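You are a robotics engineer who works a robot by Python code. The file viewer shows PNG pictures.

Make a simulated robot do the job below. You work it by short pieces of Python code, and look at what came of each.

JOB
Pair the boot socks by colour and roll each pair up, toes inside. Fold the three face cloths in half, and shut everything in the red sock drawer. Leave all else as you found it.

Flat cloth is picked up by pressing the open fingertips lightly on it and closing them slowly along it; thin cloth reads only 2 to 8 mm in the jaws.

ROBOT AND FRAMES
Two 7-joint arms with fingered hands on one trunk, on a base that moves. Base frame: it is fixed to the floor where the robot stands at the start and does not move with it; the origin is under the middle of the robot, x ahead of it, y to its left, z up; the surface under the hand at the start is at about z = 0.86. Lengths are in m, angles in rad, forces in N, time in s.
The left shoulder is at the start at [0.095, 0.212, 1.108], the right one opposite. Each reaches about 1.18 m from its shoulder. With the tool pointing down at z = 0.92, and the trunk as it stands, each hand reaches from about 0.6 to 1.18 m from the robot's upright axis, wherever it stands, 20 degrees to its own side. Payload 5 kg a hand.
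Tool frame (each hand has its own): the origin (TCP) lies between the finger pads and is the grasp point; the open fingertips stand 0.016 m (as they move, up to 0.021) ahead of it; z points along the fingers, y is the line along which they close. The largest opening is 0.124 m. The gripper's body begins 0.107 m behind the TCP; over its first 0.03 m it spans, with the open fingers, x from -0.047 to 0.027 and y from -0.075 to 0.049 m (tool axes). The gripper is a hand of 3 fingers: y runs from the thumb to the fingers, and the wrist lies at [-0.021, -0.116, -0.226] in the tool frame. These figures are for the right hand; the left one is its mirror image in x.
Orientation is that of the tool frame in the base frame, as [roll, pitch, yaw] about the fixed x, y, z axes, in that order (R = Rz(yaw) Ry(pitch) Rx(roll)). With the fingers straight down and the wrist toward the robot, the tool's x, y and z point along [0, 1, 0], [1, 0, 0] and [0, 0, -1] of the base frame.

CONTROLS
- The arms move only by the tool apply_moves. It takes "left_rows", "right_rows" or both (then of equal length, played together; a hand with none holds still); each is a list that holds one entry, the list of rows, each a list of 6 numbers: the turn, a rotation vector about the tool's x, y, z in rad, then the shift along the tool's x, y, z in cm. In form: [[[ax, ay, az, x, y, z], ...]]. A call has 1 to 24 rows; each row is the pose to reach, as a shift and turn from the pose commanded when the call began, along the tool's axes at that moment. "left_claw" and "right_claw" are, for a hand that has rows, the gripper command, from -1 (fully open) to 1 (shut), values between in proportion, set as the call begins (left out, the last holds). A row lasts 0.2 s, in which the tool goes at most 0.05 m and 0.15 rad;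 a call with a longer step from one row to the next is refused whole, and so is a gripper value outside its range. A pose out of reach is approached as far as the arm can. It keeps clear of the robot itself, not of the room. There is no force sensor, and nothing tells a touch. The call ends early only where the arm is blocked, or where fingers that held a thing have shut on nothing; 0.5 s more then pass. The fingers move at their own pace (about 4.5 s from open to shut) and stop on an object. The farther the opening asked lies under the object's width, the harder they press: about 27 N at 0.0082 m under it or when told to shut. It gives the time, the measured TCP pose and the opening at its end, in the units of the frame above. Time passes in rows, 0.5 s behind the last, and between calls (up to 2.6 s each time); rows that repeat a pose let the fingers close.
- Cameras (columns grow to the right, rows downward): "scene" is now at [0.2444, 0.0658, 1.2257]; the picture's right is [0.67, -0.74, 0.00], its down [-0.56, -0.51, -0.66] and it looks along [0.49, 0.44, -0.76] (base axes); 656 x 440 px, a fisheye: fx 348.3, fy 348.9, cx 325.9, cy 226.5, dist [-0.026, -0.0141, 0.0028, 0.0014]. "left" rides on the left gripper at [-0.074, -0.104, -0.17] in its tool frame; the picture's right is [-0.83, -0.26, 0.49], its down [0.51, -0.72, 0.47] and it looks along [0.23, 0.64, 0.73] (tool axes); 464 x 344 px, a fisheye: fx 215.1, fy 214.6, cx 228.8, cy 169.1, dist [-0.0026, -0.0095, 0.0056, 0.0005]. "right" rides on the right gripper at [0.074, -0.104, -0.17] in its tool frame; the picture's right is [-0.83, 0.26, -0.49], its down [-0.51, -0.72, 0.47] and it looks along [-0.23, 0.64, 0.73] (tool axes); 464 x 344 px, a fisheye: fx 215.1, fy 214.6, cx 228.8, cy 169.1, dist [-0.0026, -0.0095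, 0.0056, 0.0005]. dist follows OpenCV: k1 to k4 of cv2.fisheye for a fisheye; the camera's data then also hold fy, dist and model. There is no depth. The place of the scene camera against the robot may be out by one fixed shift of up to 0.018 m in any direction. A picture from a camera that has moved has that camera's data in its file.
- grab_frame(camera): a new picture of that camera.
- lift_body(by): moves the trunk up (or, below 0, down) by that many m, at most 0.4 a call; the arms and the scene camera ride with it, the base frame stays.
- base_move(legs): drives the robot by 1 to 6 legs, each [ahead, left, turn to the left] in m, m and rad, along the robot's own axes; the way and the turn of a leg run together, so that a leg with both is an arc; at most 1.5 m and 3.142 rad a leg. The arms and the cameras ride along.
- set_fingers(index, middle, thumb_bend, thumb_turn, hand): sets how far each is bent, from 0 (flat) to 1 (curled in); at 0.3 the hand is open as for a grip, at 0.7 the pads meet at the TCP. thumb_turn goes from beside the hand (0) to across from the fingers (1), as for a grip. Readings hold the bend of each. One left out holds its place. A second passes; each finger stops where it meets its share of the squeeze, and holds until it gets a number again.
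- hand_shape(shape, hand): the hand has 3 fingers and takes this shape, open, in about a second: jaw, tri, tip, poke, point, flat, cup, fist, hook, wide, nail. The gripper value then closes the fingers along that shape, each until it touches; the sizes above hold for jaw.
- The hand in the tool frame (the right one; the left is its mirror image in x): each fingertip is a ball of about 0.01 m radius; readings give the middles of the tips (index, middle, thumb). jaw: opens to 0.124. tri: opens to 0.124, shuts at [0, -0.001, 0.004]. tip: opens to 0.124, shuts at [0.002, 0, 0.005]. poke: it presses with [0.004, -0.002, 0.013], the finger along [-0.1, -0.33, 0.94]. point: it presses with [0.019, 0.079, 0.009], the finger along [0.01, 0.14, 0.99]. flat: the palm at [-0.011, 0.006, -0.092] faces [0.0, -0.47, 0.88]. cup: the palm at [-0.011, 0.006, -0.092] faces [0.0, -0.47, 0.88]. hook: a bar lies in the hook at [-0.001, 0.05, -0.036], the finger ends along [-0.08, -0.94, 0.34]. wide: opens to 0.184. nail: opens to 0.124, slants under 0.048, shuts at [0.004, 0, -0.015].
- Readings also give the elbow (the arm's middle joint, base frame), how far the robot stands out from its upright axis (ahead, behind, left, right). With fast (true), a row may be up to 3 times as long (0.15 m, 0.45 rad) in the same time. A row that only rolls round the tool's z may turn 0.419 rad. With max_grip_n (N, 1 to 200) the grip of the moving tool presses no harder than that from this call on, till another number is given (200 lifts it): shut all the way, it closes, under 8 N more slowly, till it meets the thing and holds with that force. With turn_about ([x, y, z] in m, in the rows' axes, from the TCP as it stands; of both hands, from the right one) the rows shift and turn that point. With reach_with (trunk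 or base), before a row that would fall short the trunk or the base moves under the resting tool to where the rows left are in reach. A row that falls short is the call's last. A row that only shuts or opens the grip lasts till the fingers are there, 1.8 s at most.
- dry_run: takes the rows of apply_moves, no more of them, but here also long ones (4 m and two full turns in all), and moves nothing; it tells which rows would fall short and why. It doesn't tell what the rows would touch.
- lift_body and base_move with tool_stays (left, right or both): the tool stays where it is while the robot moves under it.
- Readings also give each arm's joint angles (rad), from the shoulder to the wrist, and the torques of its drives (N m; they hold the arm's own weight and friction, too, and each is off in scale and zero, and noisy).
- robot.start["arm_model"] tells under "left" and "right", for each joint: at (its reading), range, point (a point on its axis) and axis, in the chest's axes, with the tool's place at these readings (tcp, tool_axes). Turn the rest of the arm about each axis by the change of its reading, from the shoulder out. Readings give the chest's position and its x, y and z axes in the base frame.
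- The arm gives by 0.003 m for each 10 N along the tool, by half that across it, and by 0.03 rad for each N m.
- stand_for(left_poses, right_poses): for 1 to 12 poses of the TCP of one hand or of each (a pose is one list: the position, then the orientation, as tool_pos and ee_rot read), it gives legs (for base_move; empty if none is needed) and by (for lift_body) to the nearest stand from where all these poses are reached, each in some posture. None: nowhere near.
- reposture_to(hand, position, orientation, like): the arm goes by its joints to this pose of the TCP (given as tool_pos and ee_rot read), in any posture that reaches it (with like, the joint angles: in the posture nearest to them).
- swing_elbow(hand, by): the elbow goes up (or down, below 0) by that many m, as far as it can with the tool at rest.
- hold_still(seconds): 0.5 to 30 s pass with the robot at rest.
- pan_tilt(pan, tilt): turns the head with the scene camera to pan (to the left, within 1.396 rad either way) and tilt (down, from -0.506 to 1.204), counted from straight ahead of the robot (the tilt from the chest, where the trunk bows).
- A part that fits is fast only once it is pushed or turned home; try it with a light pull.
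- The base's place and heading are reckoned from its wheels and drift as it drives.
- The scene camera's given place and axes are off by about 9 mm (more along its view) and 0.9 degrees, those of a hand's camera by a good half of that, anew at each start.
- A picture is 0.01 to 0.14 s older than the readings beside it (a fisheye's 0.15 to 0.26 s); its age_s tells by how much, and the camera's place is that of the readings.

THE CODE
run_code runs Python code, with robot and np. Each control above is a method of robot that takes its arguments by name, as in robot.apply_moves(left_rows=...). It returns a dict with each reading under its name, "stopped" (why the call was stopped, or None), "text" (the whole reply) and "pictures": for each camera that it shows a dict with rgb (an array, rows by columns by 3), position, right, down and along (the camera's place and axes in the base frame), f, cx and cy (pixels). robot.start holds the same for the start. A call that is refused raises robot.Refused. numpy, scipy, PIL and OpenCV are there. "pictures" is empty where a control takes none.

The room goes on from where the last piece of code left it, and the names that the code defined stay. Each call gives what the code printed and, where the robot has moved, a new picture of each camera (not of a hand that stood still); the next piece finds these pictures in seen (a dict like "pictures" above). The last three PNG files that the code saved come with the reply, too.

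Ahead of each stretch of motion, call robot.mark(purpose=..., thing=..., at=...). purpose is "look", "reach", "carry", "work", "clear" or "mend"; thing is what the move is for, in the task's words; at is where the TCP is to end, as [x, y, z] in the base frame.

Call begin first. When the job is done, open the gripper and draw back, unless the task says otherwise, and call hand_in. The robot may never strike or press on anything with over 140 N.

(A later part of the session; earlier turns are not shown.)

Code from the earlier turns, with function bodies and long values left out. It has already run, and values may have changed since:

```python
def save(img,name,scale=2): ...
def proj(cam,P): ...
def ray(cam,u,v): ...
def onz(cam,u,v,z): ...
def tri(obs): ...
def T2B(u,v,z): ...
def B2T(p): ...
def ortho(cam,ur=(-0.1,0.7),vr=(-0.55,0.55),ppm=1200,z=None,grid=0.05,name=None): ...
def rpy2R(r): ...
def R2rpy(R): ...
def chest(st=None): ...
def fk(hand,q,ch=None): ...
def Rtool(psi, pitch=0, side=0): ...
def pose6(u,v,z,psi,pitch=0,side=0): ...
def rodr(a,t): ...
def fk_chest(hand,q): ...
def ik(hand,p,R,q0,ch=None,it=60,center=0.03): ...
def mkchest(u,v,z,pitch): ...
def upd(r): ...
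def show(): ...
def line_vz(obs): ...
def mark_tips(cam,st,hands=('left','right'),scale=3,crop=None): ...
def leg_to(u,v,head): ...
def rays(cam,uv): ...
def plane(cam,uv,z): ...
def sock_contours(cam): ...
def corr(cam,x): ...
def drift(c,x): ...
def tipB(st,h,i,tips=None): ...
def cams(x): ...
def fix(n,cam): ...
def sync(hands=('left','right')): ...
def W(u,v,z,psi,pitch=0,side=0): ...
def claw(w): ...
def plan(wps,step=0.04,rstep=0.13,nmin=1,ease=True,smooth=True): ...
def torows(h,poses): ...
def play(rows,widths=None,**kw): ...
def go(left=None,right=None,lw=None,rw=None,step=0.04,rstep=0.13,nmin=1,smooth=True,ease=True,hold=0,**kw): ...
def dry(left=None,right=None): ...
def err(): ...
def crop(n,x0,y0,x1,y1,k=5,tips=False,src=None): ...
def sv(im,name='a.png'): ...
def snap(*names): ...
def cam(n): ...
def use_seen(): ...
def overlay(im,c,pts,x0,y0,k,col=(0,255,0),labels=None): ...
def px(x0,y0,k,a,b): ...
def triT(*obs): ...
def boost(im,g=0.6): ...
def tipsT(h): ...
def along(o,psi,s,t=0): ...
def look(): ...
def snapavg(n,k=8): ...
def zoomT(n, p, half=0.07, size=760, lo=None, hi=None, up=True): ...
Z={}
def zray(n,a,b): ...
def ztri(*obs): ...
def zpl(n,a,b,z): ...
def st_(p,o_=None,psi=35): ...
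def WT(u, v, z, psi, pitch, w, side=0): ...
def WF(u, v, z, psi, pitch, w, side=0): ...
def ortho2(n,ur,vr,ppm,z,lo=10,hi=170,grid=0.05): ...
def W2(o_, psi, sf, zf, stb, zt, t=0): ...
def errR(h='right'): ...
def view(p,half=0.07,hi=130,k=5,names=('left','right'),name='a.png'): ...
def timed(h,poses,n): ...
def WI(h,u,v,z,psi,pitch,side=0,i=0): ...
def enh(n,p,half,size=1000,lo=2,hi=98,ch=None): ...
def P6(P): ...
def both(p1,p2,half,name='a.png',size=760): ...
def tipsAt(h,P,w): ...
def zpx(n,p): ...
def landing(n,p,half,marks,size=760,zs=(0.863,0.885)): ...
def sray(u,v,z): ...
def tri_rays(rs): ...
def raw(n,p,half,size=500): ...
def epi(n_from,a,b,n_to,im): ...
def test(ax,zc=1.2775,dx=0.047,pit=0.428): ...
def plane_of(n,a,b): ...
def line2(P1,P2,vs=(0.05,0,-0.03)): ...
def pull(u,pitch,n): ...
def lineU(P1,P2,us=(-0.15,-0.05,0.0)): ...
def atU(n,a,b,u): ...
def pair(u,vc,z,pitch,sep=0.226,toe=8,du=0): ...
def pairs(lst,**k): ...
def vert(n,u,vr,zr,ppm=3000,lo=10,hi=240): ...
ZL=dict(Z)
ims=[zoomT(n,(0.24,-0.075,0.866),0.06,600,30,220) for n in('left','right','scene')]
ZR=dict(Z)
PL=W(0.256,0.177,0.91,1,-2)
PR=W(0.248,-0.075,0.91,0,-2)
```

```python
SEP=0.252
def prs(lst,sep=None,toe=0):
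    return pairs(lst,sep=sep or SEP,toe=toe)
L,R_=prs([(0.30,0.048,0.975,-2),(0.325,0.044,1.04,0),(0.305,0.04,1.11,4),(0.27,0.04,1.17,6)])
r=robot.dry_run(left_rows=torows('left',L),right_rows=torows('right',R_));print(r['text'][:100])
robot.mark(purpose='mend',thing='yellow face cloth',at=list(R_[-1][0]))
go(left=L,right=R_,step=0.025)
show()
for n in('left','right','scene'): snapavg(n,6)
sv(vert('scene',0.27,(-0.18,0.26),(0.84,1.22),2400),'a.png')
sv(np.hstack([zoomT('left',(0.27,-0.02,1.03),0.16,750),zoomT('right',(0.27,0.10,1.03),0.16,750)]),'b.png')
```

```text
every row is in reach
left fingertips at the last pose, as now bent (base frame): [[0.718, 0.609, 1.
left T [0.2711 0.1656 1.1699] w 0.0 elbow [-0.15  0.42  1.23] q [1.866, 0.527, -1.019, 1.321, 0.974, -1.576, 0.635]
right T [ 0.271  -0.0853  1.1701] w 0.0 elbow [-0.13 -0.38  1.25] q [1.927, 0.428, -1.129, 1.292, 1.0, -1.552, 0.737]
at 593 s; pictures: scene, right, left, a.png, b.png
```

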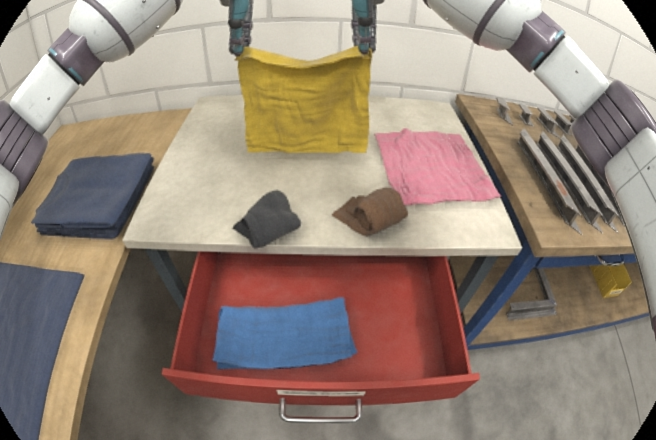

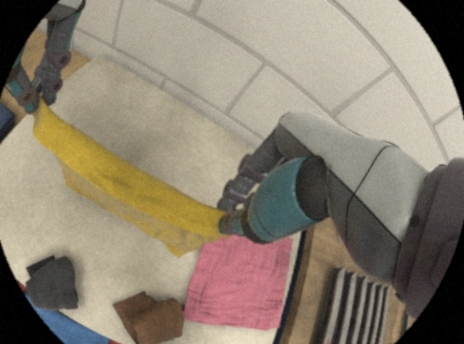

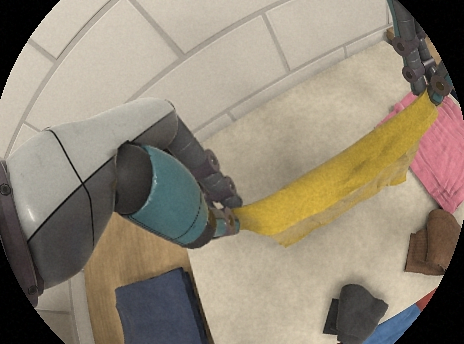

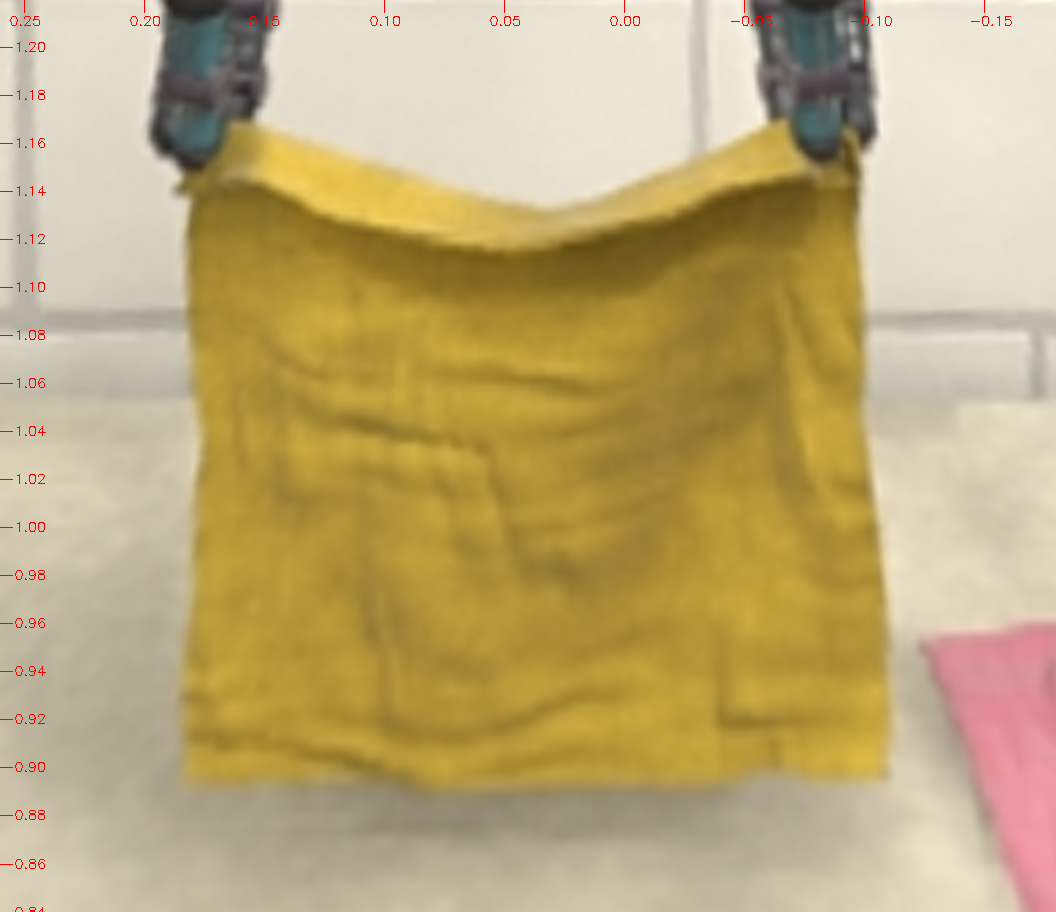

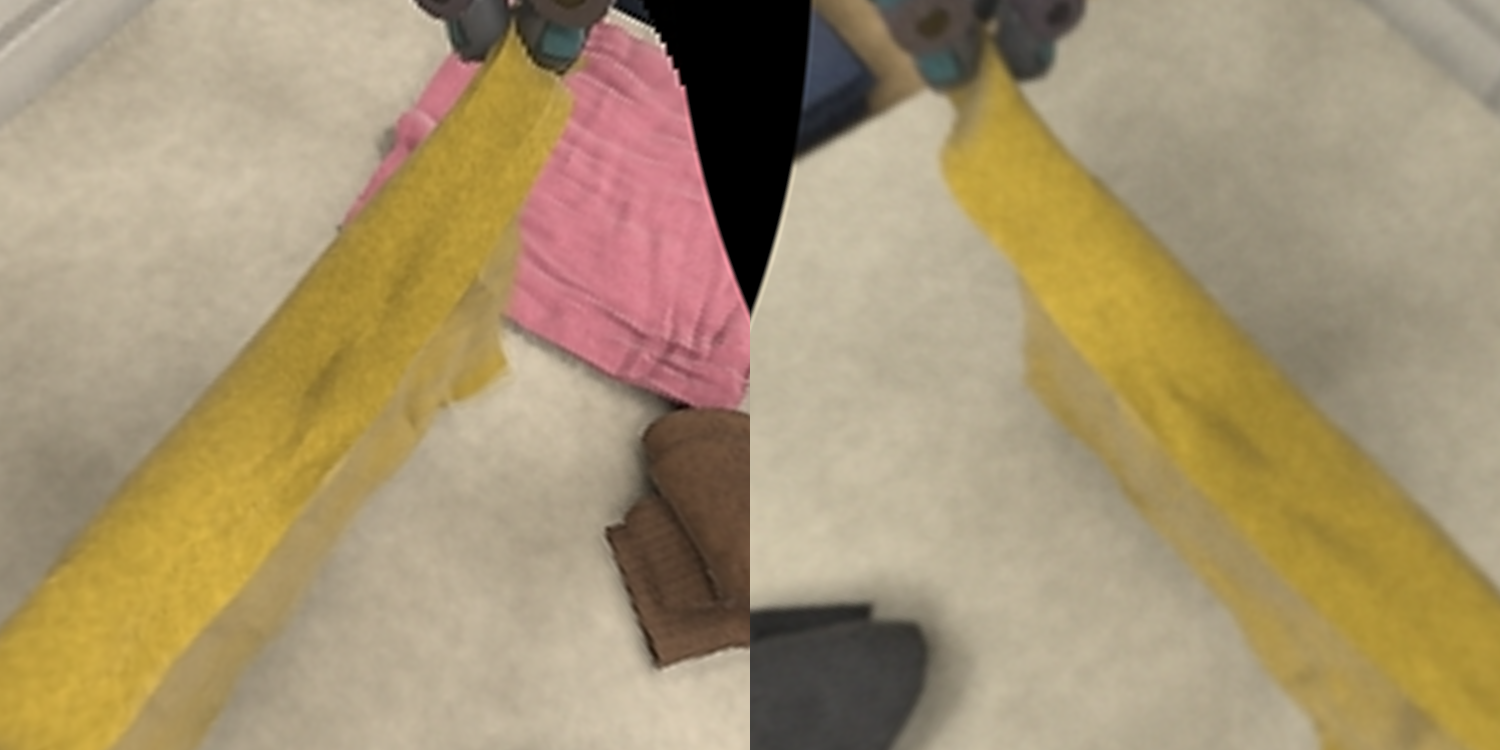

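```python
print([j['range'] for j in robot.start['arm_model']['right']['joints']] if isinstance(robot.start['arm_model']['right'],dict) and 'joints' in robot.start['arm_model']['right'] else robot.start['arm_model']['right'])
SEP=0.258
carry=[(0.17,0.048,1.215,4),(0.0,0.062,1.215,6),(-0.08,0.07,1.14,13),(-0.15,0.072,1.05,23),(-0.186,0.072,1.0,29)]
ph1=[(-0.184,0.072,0.976,28),(-0.15,0.072,0.942,23),(-0.105,0.072,0.897,16),(-0.06,0.072,0.852,8)]
ph2=[(-0.07,0.072,0.835,8),(-0.105,0.072,0.812,9),(-0.138,0.072,0.782,10),(-0.156,0.072,0.755,10)]
L,R_=prs(carry+ph1+ph2)
r=robot.dry_run(left_rows=torows('left',L),right_rows=torows('right',R_));print(r['text'][:900])
```

```text
{'at': [2.18602, 0.34732, -1.41686, 1.9354, 0.98088, -1.69646, 1.50587], 'range': [[-1.15192, 2.96706], [-0.40143, 2.56563], [-2.56563, 2.56563], [0.03491, 2.51327], [-2.86234, 2.86234], [-2.00713, 2.00713], [-3.00197, 3.00197]], 'point': [[0.02, -0.1279, 0.0], [0.02, -0.2117, 0.0], [0.1302, -0.2606, 0.0779], [0.3941, -0.3412, 0.2711], [0.4081, -0.2009, 0.3082], [0.3781, 0.0963, 0.3396], [0.4304, 0.0964, 0.3225]], 'axis': [[0.0, -1.0, 0.0], [0.5771, 0.0, -0.8167], [0.7679, -0.3403, 0.5427], [-0.6129, -0.1441, 0.7769], [-0.0999, 0.9895, 0.1047], [0.3105, -0.069, 0.9481], [0.9504, 0.0022, -0.3111]], 'slides': [False, False, False, False, False, False, False], 'tcp': [0.602, 0.1183, 0.2209], 'tool_axes': [[-0.0008, 1.0, 0.0047], [0.8204, -0.002, 0.5718], [0.5718, 0.0043, -0.8204]]}
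every row is in reach
left fingertips at the last pose, as now bent (base frame): [[0.303, 0.499, 0.748], [0.293, 0.523, 0.75], [0.283, 0.502, 0.753]]
right fingertips at the last pose, as now bent (base frame): [[0.385, 0.275, 0.747], [0.39, 0.249, 0.749], [0.373, 0.261, 0.751]]
at 593 s; pictures: scene
```

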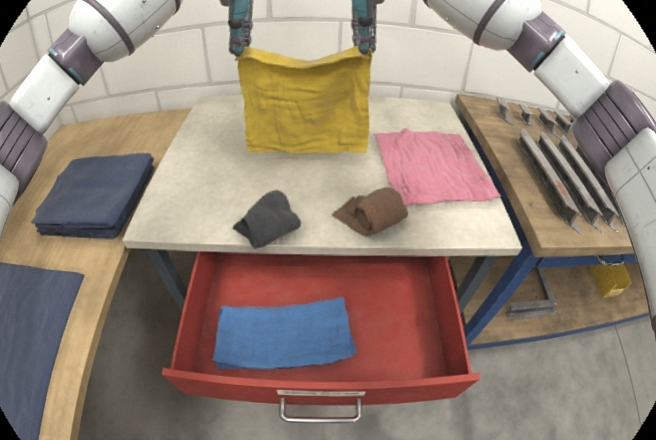

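```python
L,R_=prs(carry)
robot.mark(purpose='carry',thing='yellow face cloth',at=list(R_[-1][0]))
go(left=L,right=R_,step=0.028)
show()
for n in('left','right','scene'): snapavg(n,6)
sv(np.hstack([zoomT('left',(-0.19,0.0,0.78),0.16,600),zoomT('right',(-0.19,0.15,0.78),0.16,600),zoomT('scene',(-0.19,0.07,0.78),0.22,600)]),'a.png')
```

```text
left T [-0.1848  0.2008  1.0002] w 0.0 elbow [-0.35  0.62  1.18] q [1.569, 1.107, -1.124, 2.402, 1.346, -1.7, 1.229]
right T [-0.184  -0.0573  1.0002] w 0.0 elbow [-0.21 -0.52  1.19] q [1.78, 0.754, -1.37, 2.342, 1.346, -1.714, 1.539]
at 603 s; pictures: scene, right, left, a.png
```

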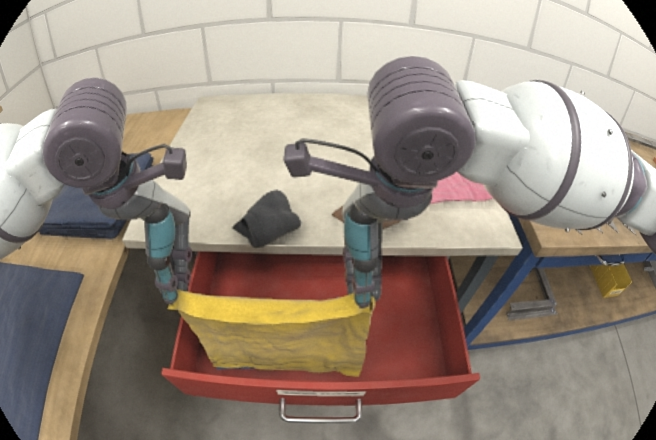

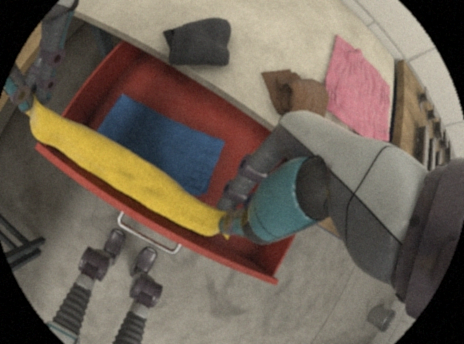

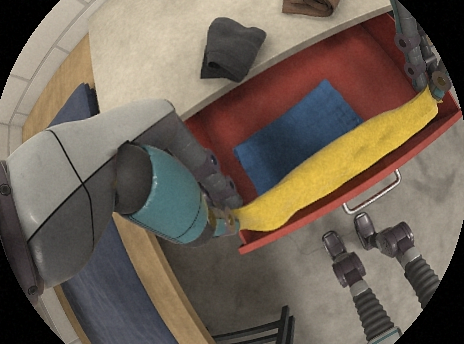

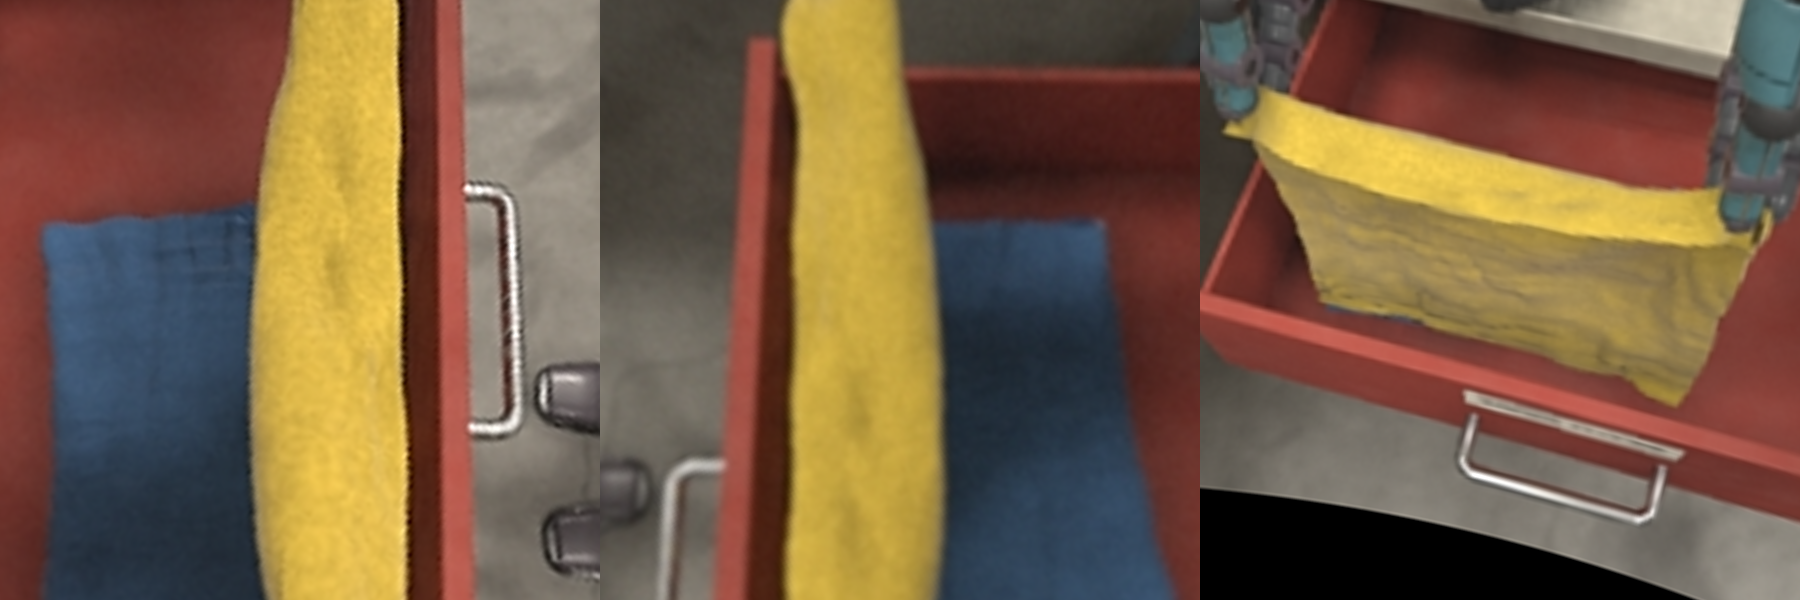

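```python
L,R_=prs(ph1)
robot.mark(purpose='work',thing='yellow face cloth',at=list(R_[-1][0]))
go(left=L,right=R_,step=0.016)
show()
for n in('left','right','scene'): snapavg(n,6)
sv(np.hstack([ortho2('left',(-0.28,0.0),(-0.12,0.27),2200,0.712,10,240),ortho2('right',(-0.28,0.0),(-0.12,0.27),2200,0.712,10,240)]),'a.png')
sv(ortho2('scene',(-0.3,0.0),(-0.15,0.3),2400,0.712,10,240),'c.png')
```

```text
left T [-0.059   0.2011  0.8517] w 0.0 elbow [-0.36  0.61  1.12] q [1.365, 1.051, -1.276, 2.227, 0.703, -1.344, 1.196]
right T [-0.0579 -0.0572  0.8525] w 0.0 elbow [-0.23 -0.51  1.12] q [1.613, 0.744, -1.564, 2.178, 0.684, -1.47, 1.478]
at 606 s; pictures: scene, right, left, a.png, c.png
```

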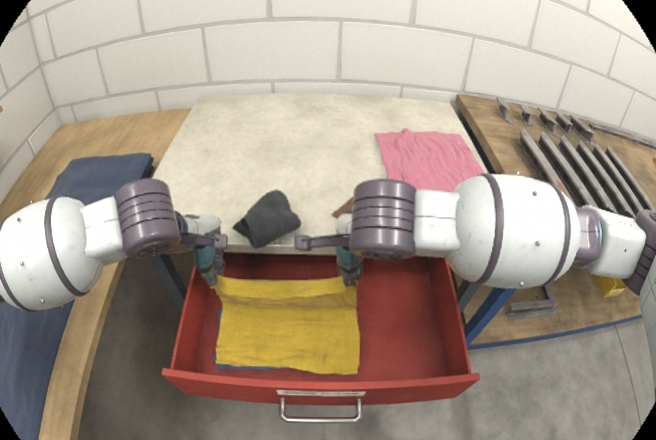

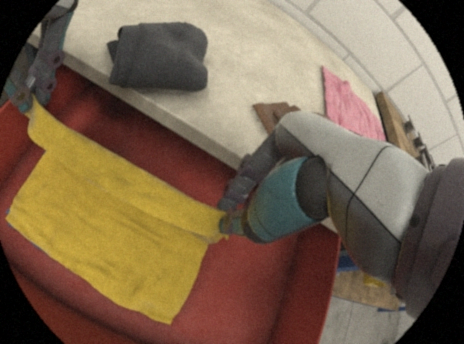

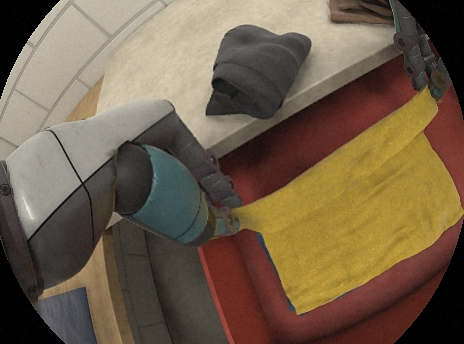

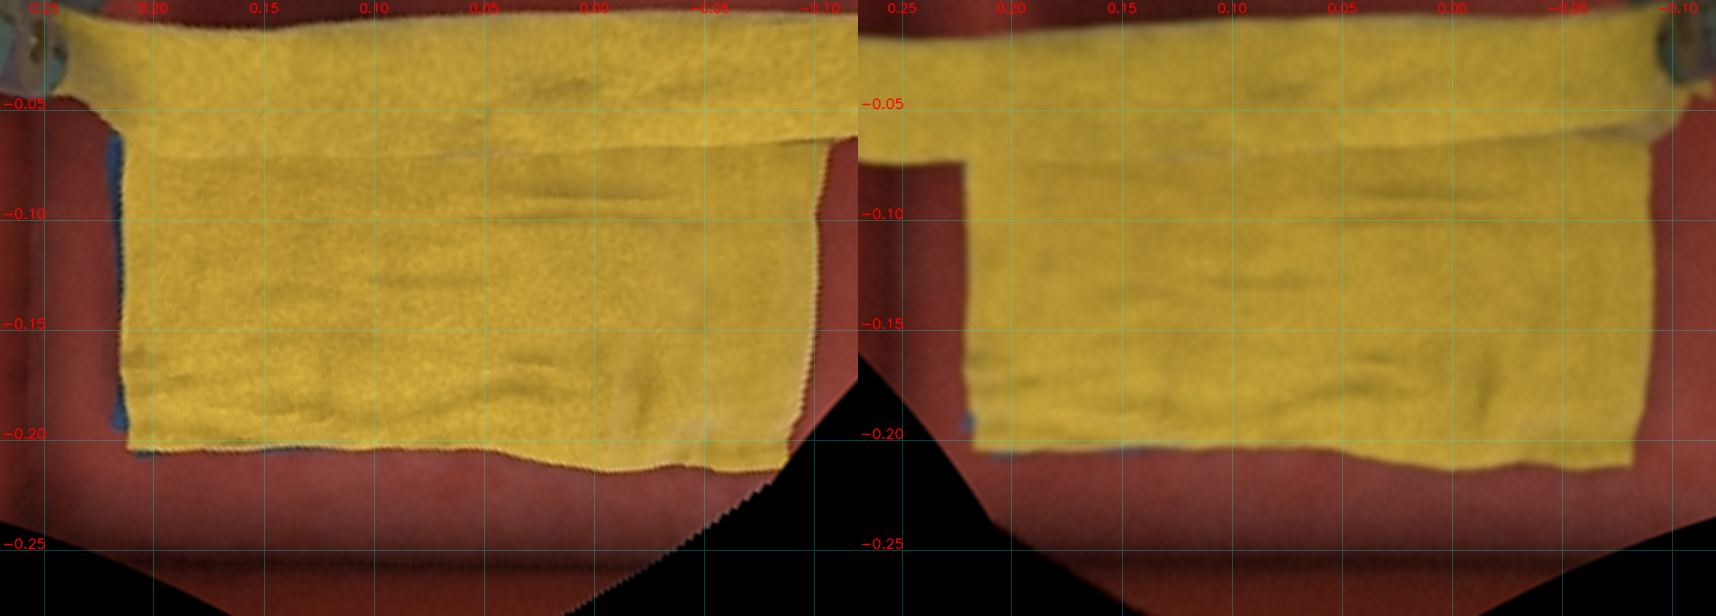

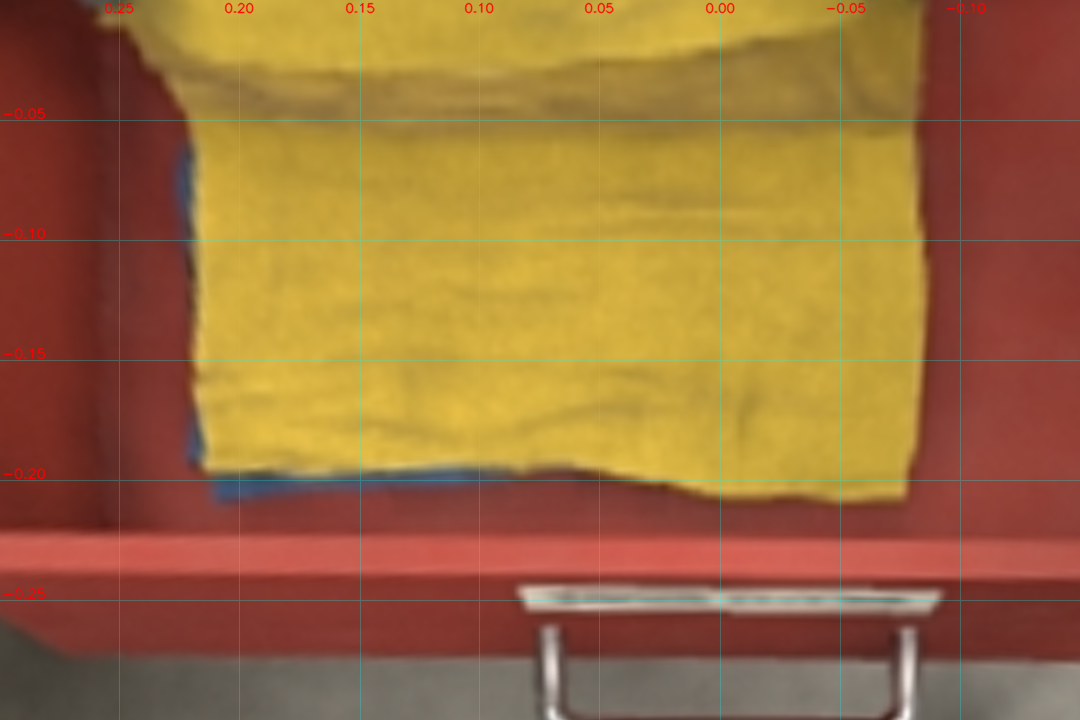

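```python
ph2=[(-0.07,0.071,0.836,8),(-0.106,0.069,0.812,9),(-0.141,0.068,0.783,11),(-0.163,0.067,0.753,13)]
P=[pair(*a,sep=SEP,toe=0,du=0.002) for a in ph2];L=[p[0] for p in P];R_=[p[1] for p in P]
robot.mark(purpose='work',thing='yellow face cloth',at=list(R_[-1][0]))
go(left=L,right=R_,step=0.014)
show()
for n in('left','right','scene'): snapavg(n,6)
sv(np.hstack([ortho2('left',(-0.28,0.0),(-0.12,0.27),2200,0.718,10,240),ortho2('right',(-0.28,0.0),(-0.12,0.27),2200,0.718,10,240)]),'a.png')
sv(np.hstack([zoomT('left',(-0.15,-0.05,0.725),0.09,750),zoomT('right',(-0.15,0.19,0.725),0.09,750)]),'b.png')
sv(ortho2('scene',(-0.3,0.0),(-0.15,0.3),2400,0.718,10,240),'c.png')
```

```text
left T [-0.1594  0.1959  0.7535] w 0.0 elbow [-0.4   0.61  1.08] q [1.18, 1.075, -1.374, 2.288, 0.522, -1.3, 1.312]
right T [-0.1631 -0.0623  0.7534] w 0.0 elbow [-0.27 -0.52  1.07] q [1.454, 0.763, -1.688, 2.248, 0.529, -1.449, 1.593]
at 609 s; pictures: scene, right, left, a.png, b.png, c.png
```

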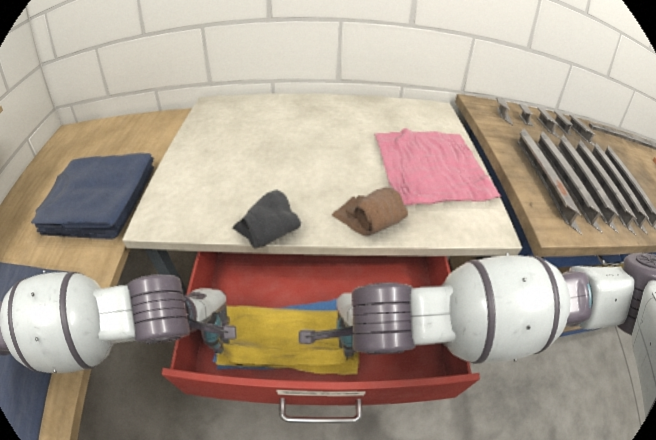

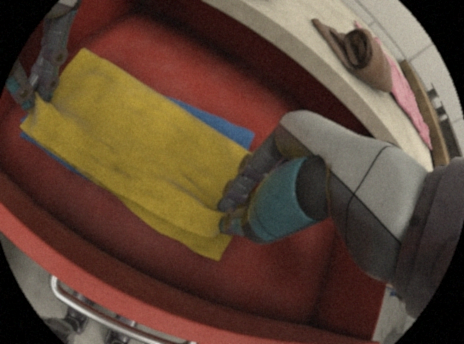

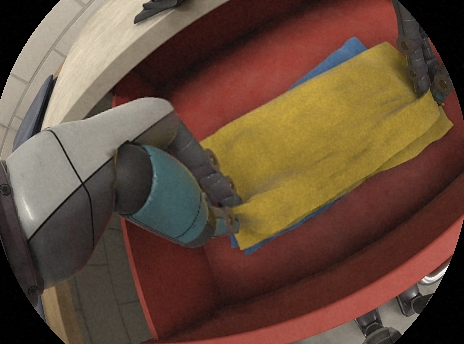

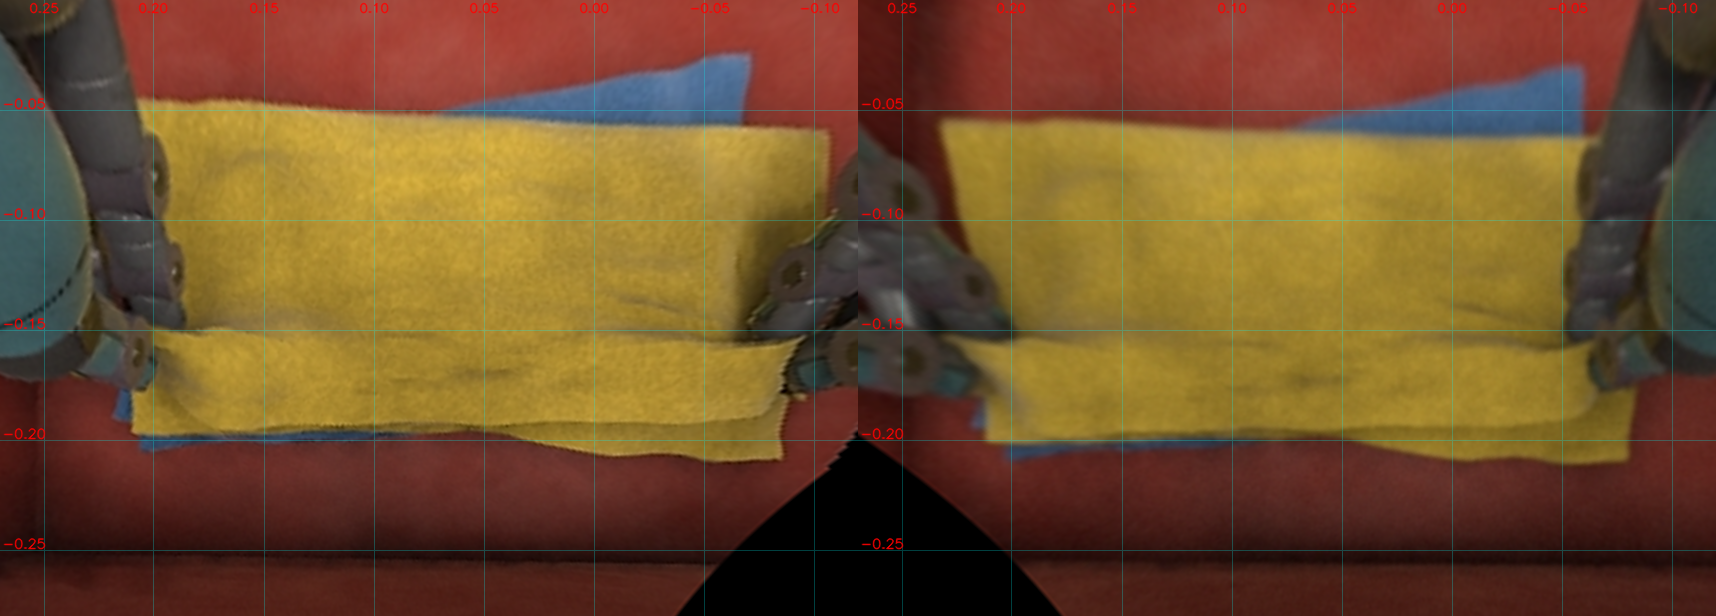

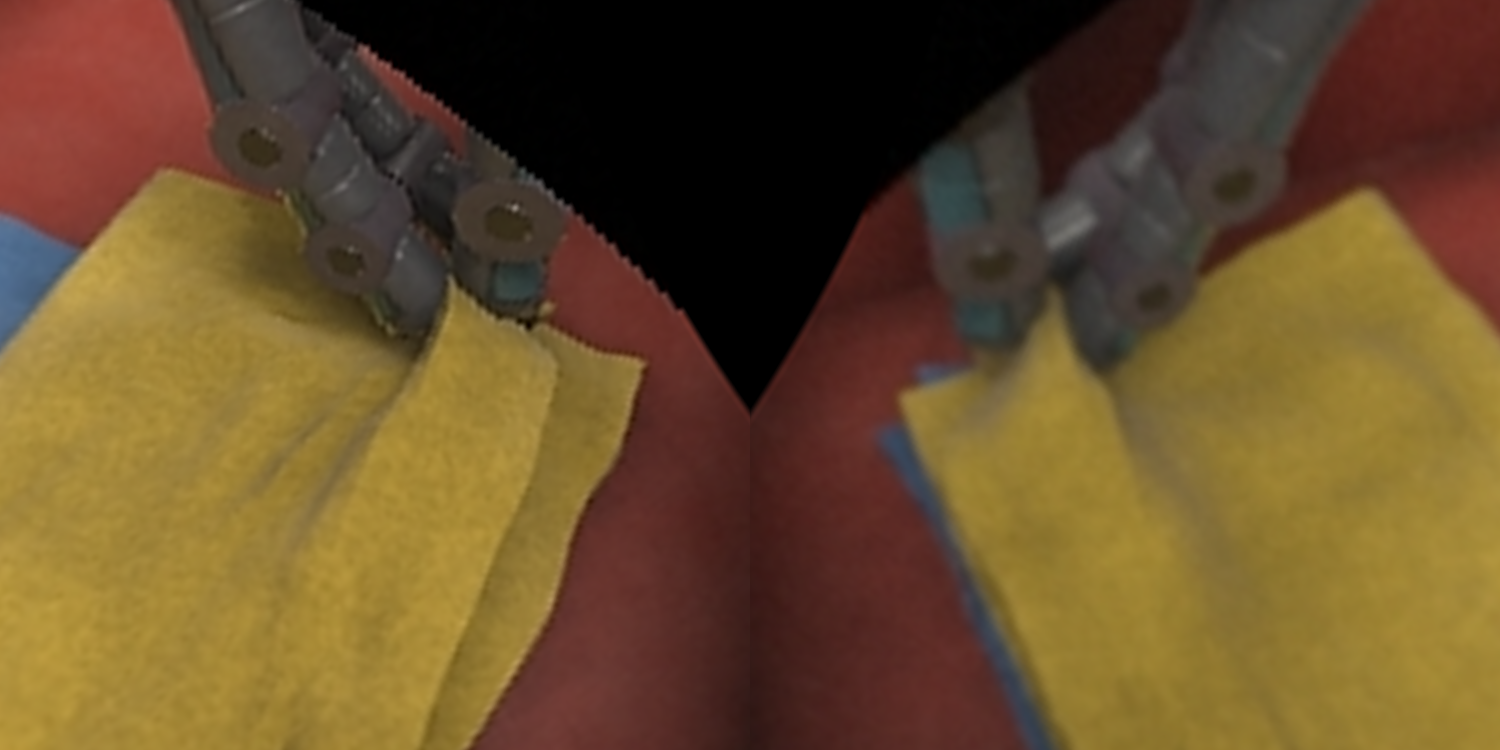

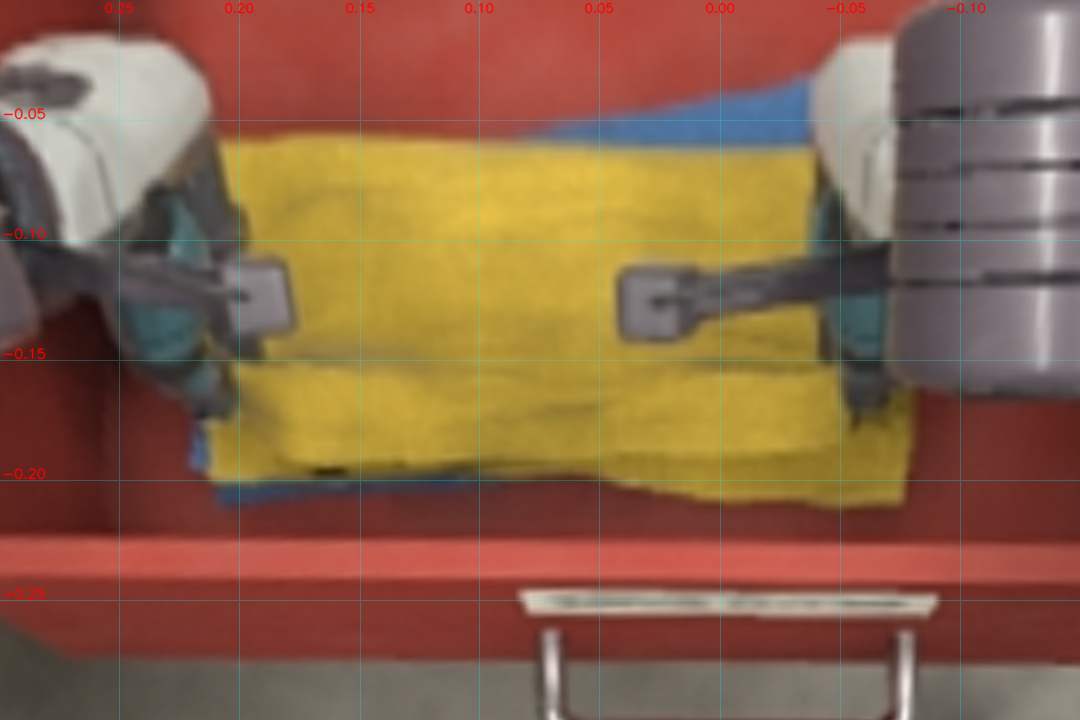

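```python
robot.mark(purpose='work',thing='yellow face cloth',at=list(T2B(-0.177,-0.063,0.741)))
L=[W(-0.166,0.196,0.744,0,16)];R_=[W(-0.176,-0.063,0.741,0,16)]
play({'left':timed('left',L,[3]),'right':timed('right',R_,[3])})
robot.mark(purpose='clear',thing='yellow face cloth',at=list(T2B(-0.15,-0.063,0.87)))
L=[W(-0.172,0.196,0.743,0,16),W(-0.173,0.196,0.746,0,16),W(-0.172,0.195,0.785,0,16),W(-0.14,0.19,0.87,0,14)]
R_=[W(-0.182,-0.063,0.740,0,16),W(-0.183,-0.063,0.743,0,16),W(-0.182,-0.063,0.785,0,16),W(-0.14,-0.066,0.87,3,14)]
n=[3,3,2,3]
play({'left':timed('left',L,n),'right':timed('right',R_,n)},{'left':0.03,'right':0.03})
show()
for n in('left','right','scene'): snapavg(n,6)
sv(np.hstack([ortho2('left',(-0.28,0.0),(-0.12,0.27),2200,0.718,10,240),ortho2('right',(-0.28,0.0),(-0.12,0.27),2200,0.718,10,240)]),'a.png')
sv(np.hstack([zoomT('left',(-0.15,-0.05,0.72),0.1,750),zoomT('right',(-0.15,0.19,0.72),0.1,750)]),'b.png')
sv(ortho2('scene',(-0.3,0.0),(-0.15,0.3),2400,0.718,10,240),'c.png')
```

```text
left T [-0.1397  0.1894  0.8707] w 0.0292 elbow [-0.37  0.62  1.13] q [1.365, 1.091, -1.276, 2.379, 0.796, -1.456, 1.26]
right T [-0.1382 -0.066   0.8703] w 0.0313 elbow [-0.25 -0.53  1.14] q [1.625, 0.798, -1.566, 2.33, 0.798, -1.522, 1.489]
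at 613 s; pictures: scene, right, left, a.png, b.png, c.png
```

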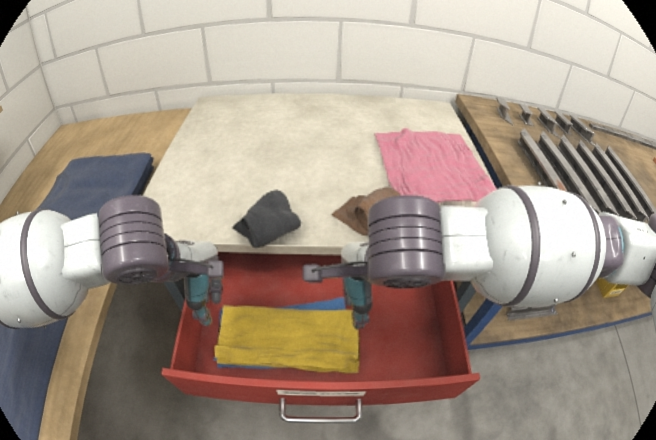

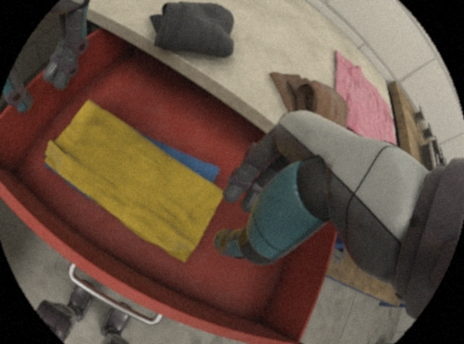

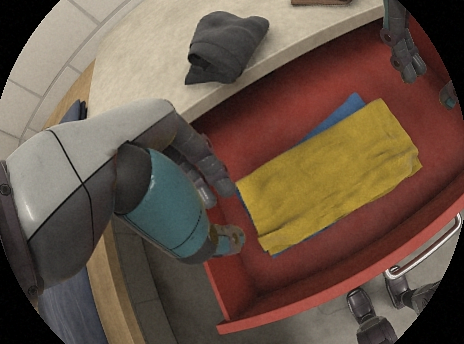

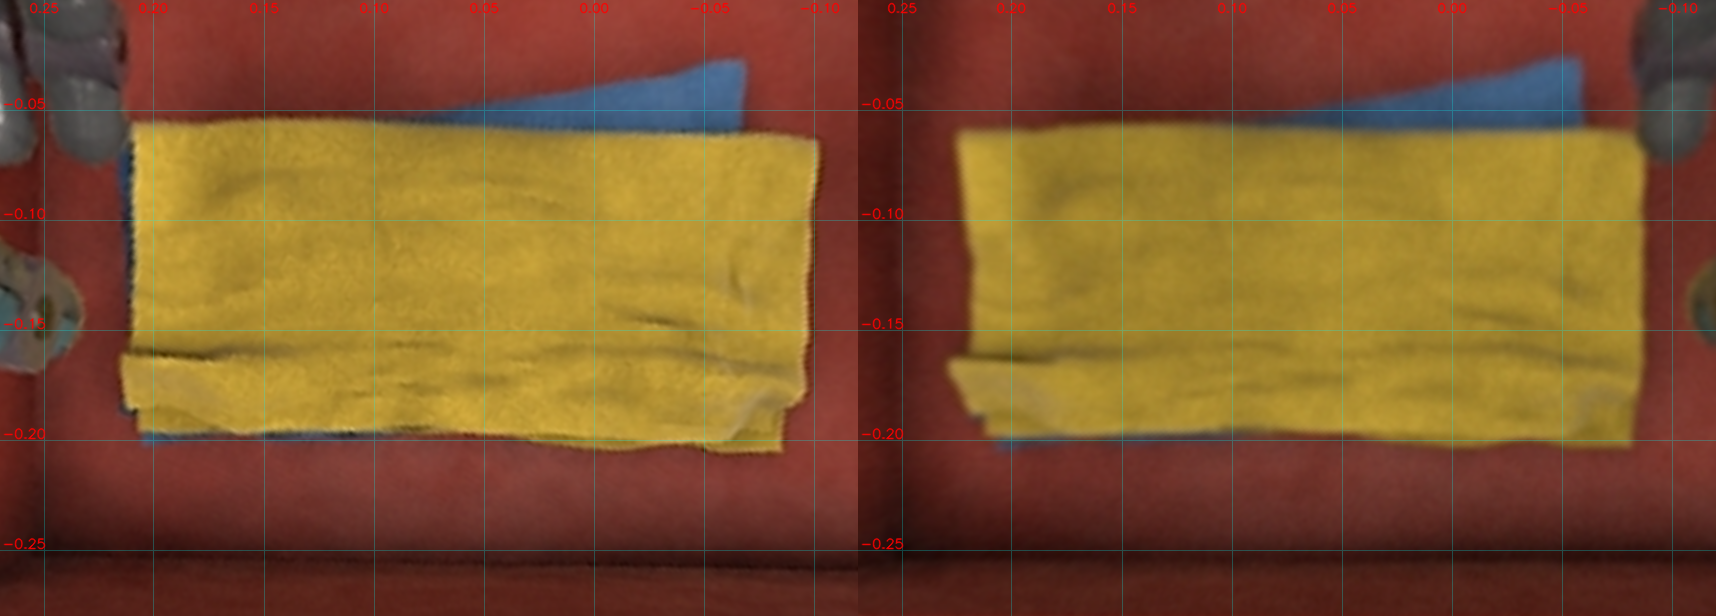

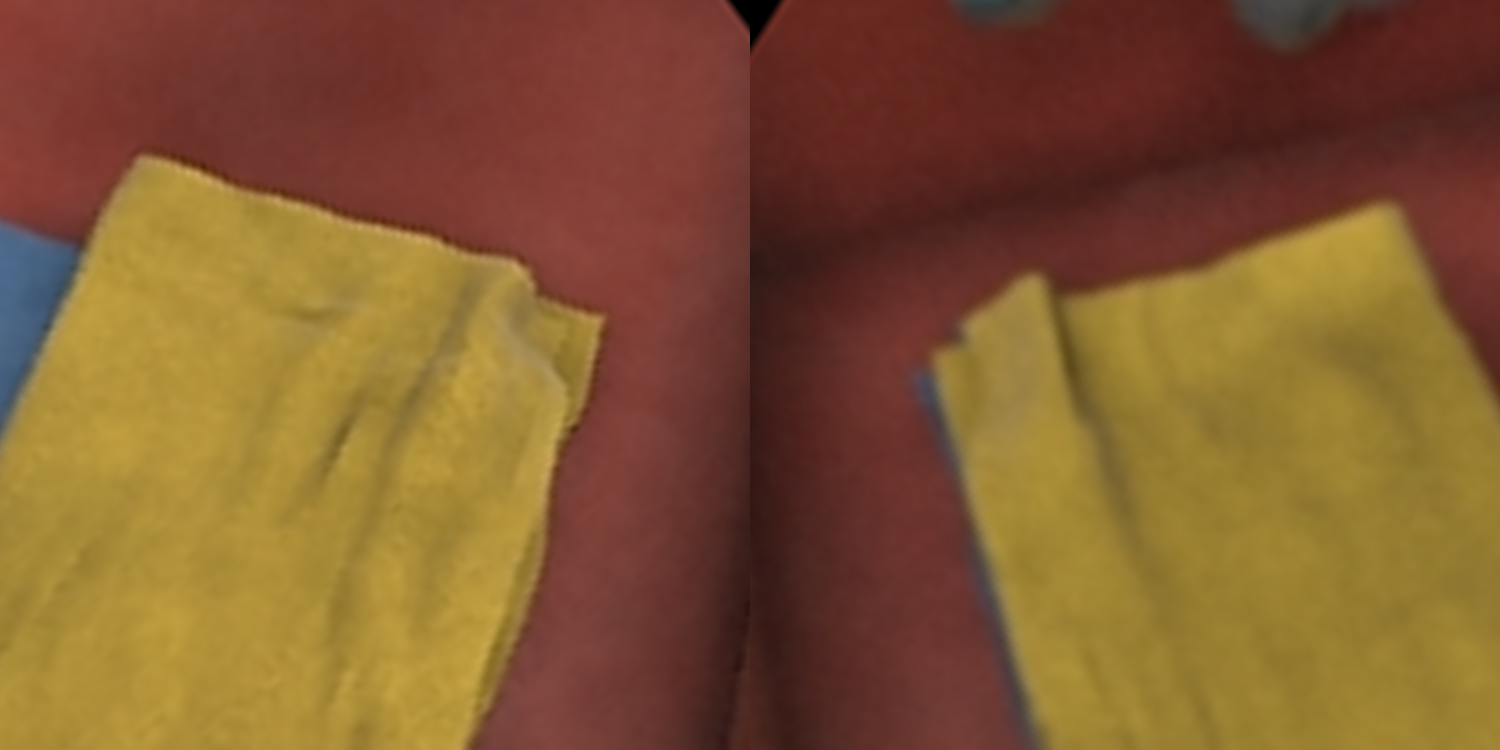

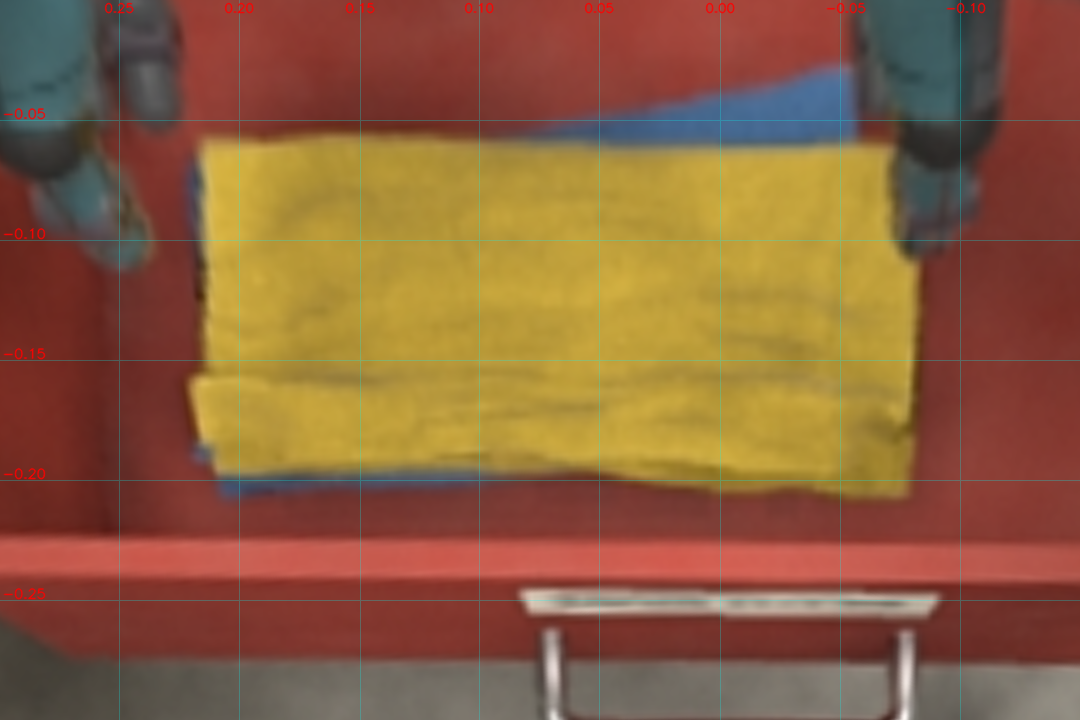

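```python
sv(np.hstack([zoomT(n,(0.065,0.105,0.885),0.09,600,0,160) for n in('left','right','scene')]),'a.png');ZG=dict(Z)
sv(np.hstack([zoomT(n,(0.09,-0.11,0.885),0.10,600,10,200) for n in('left','right','scene')]),'b.png');ZB=dict(Z)
```

```text
at 613 s; pictures: a.png, b.png
```

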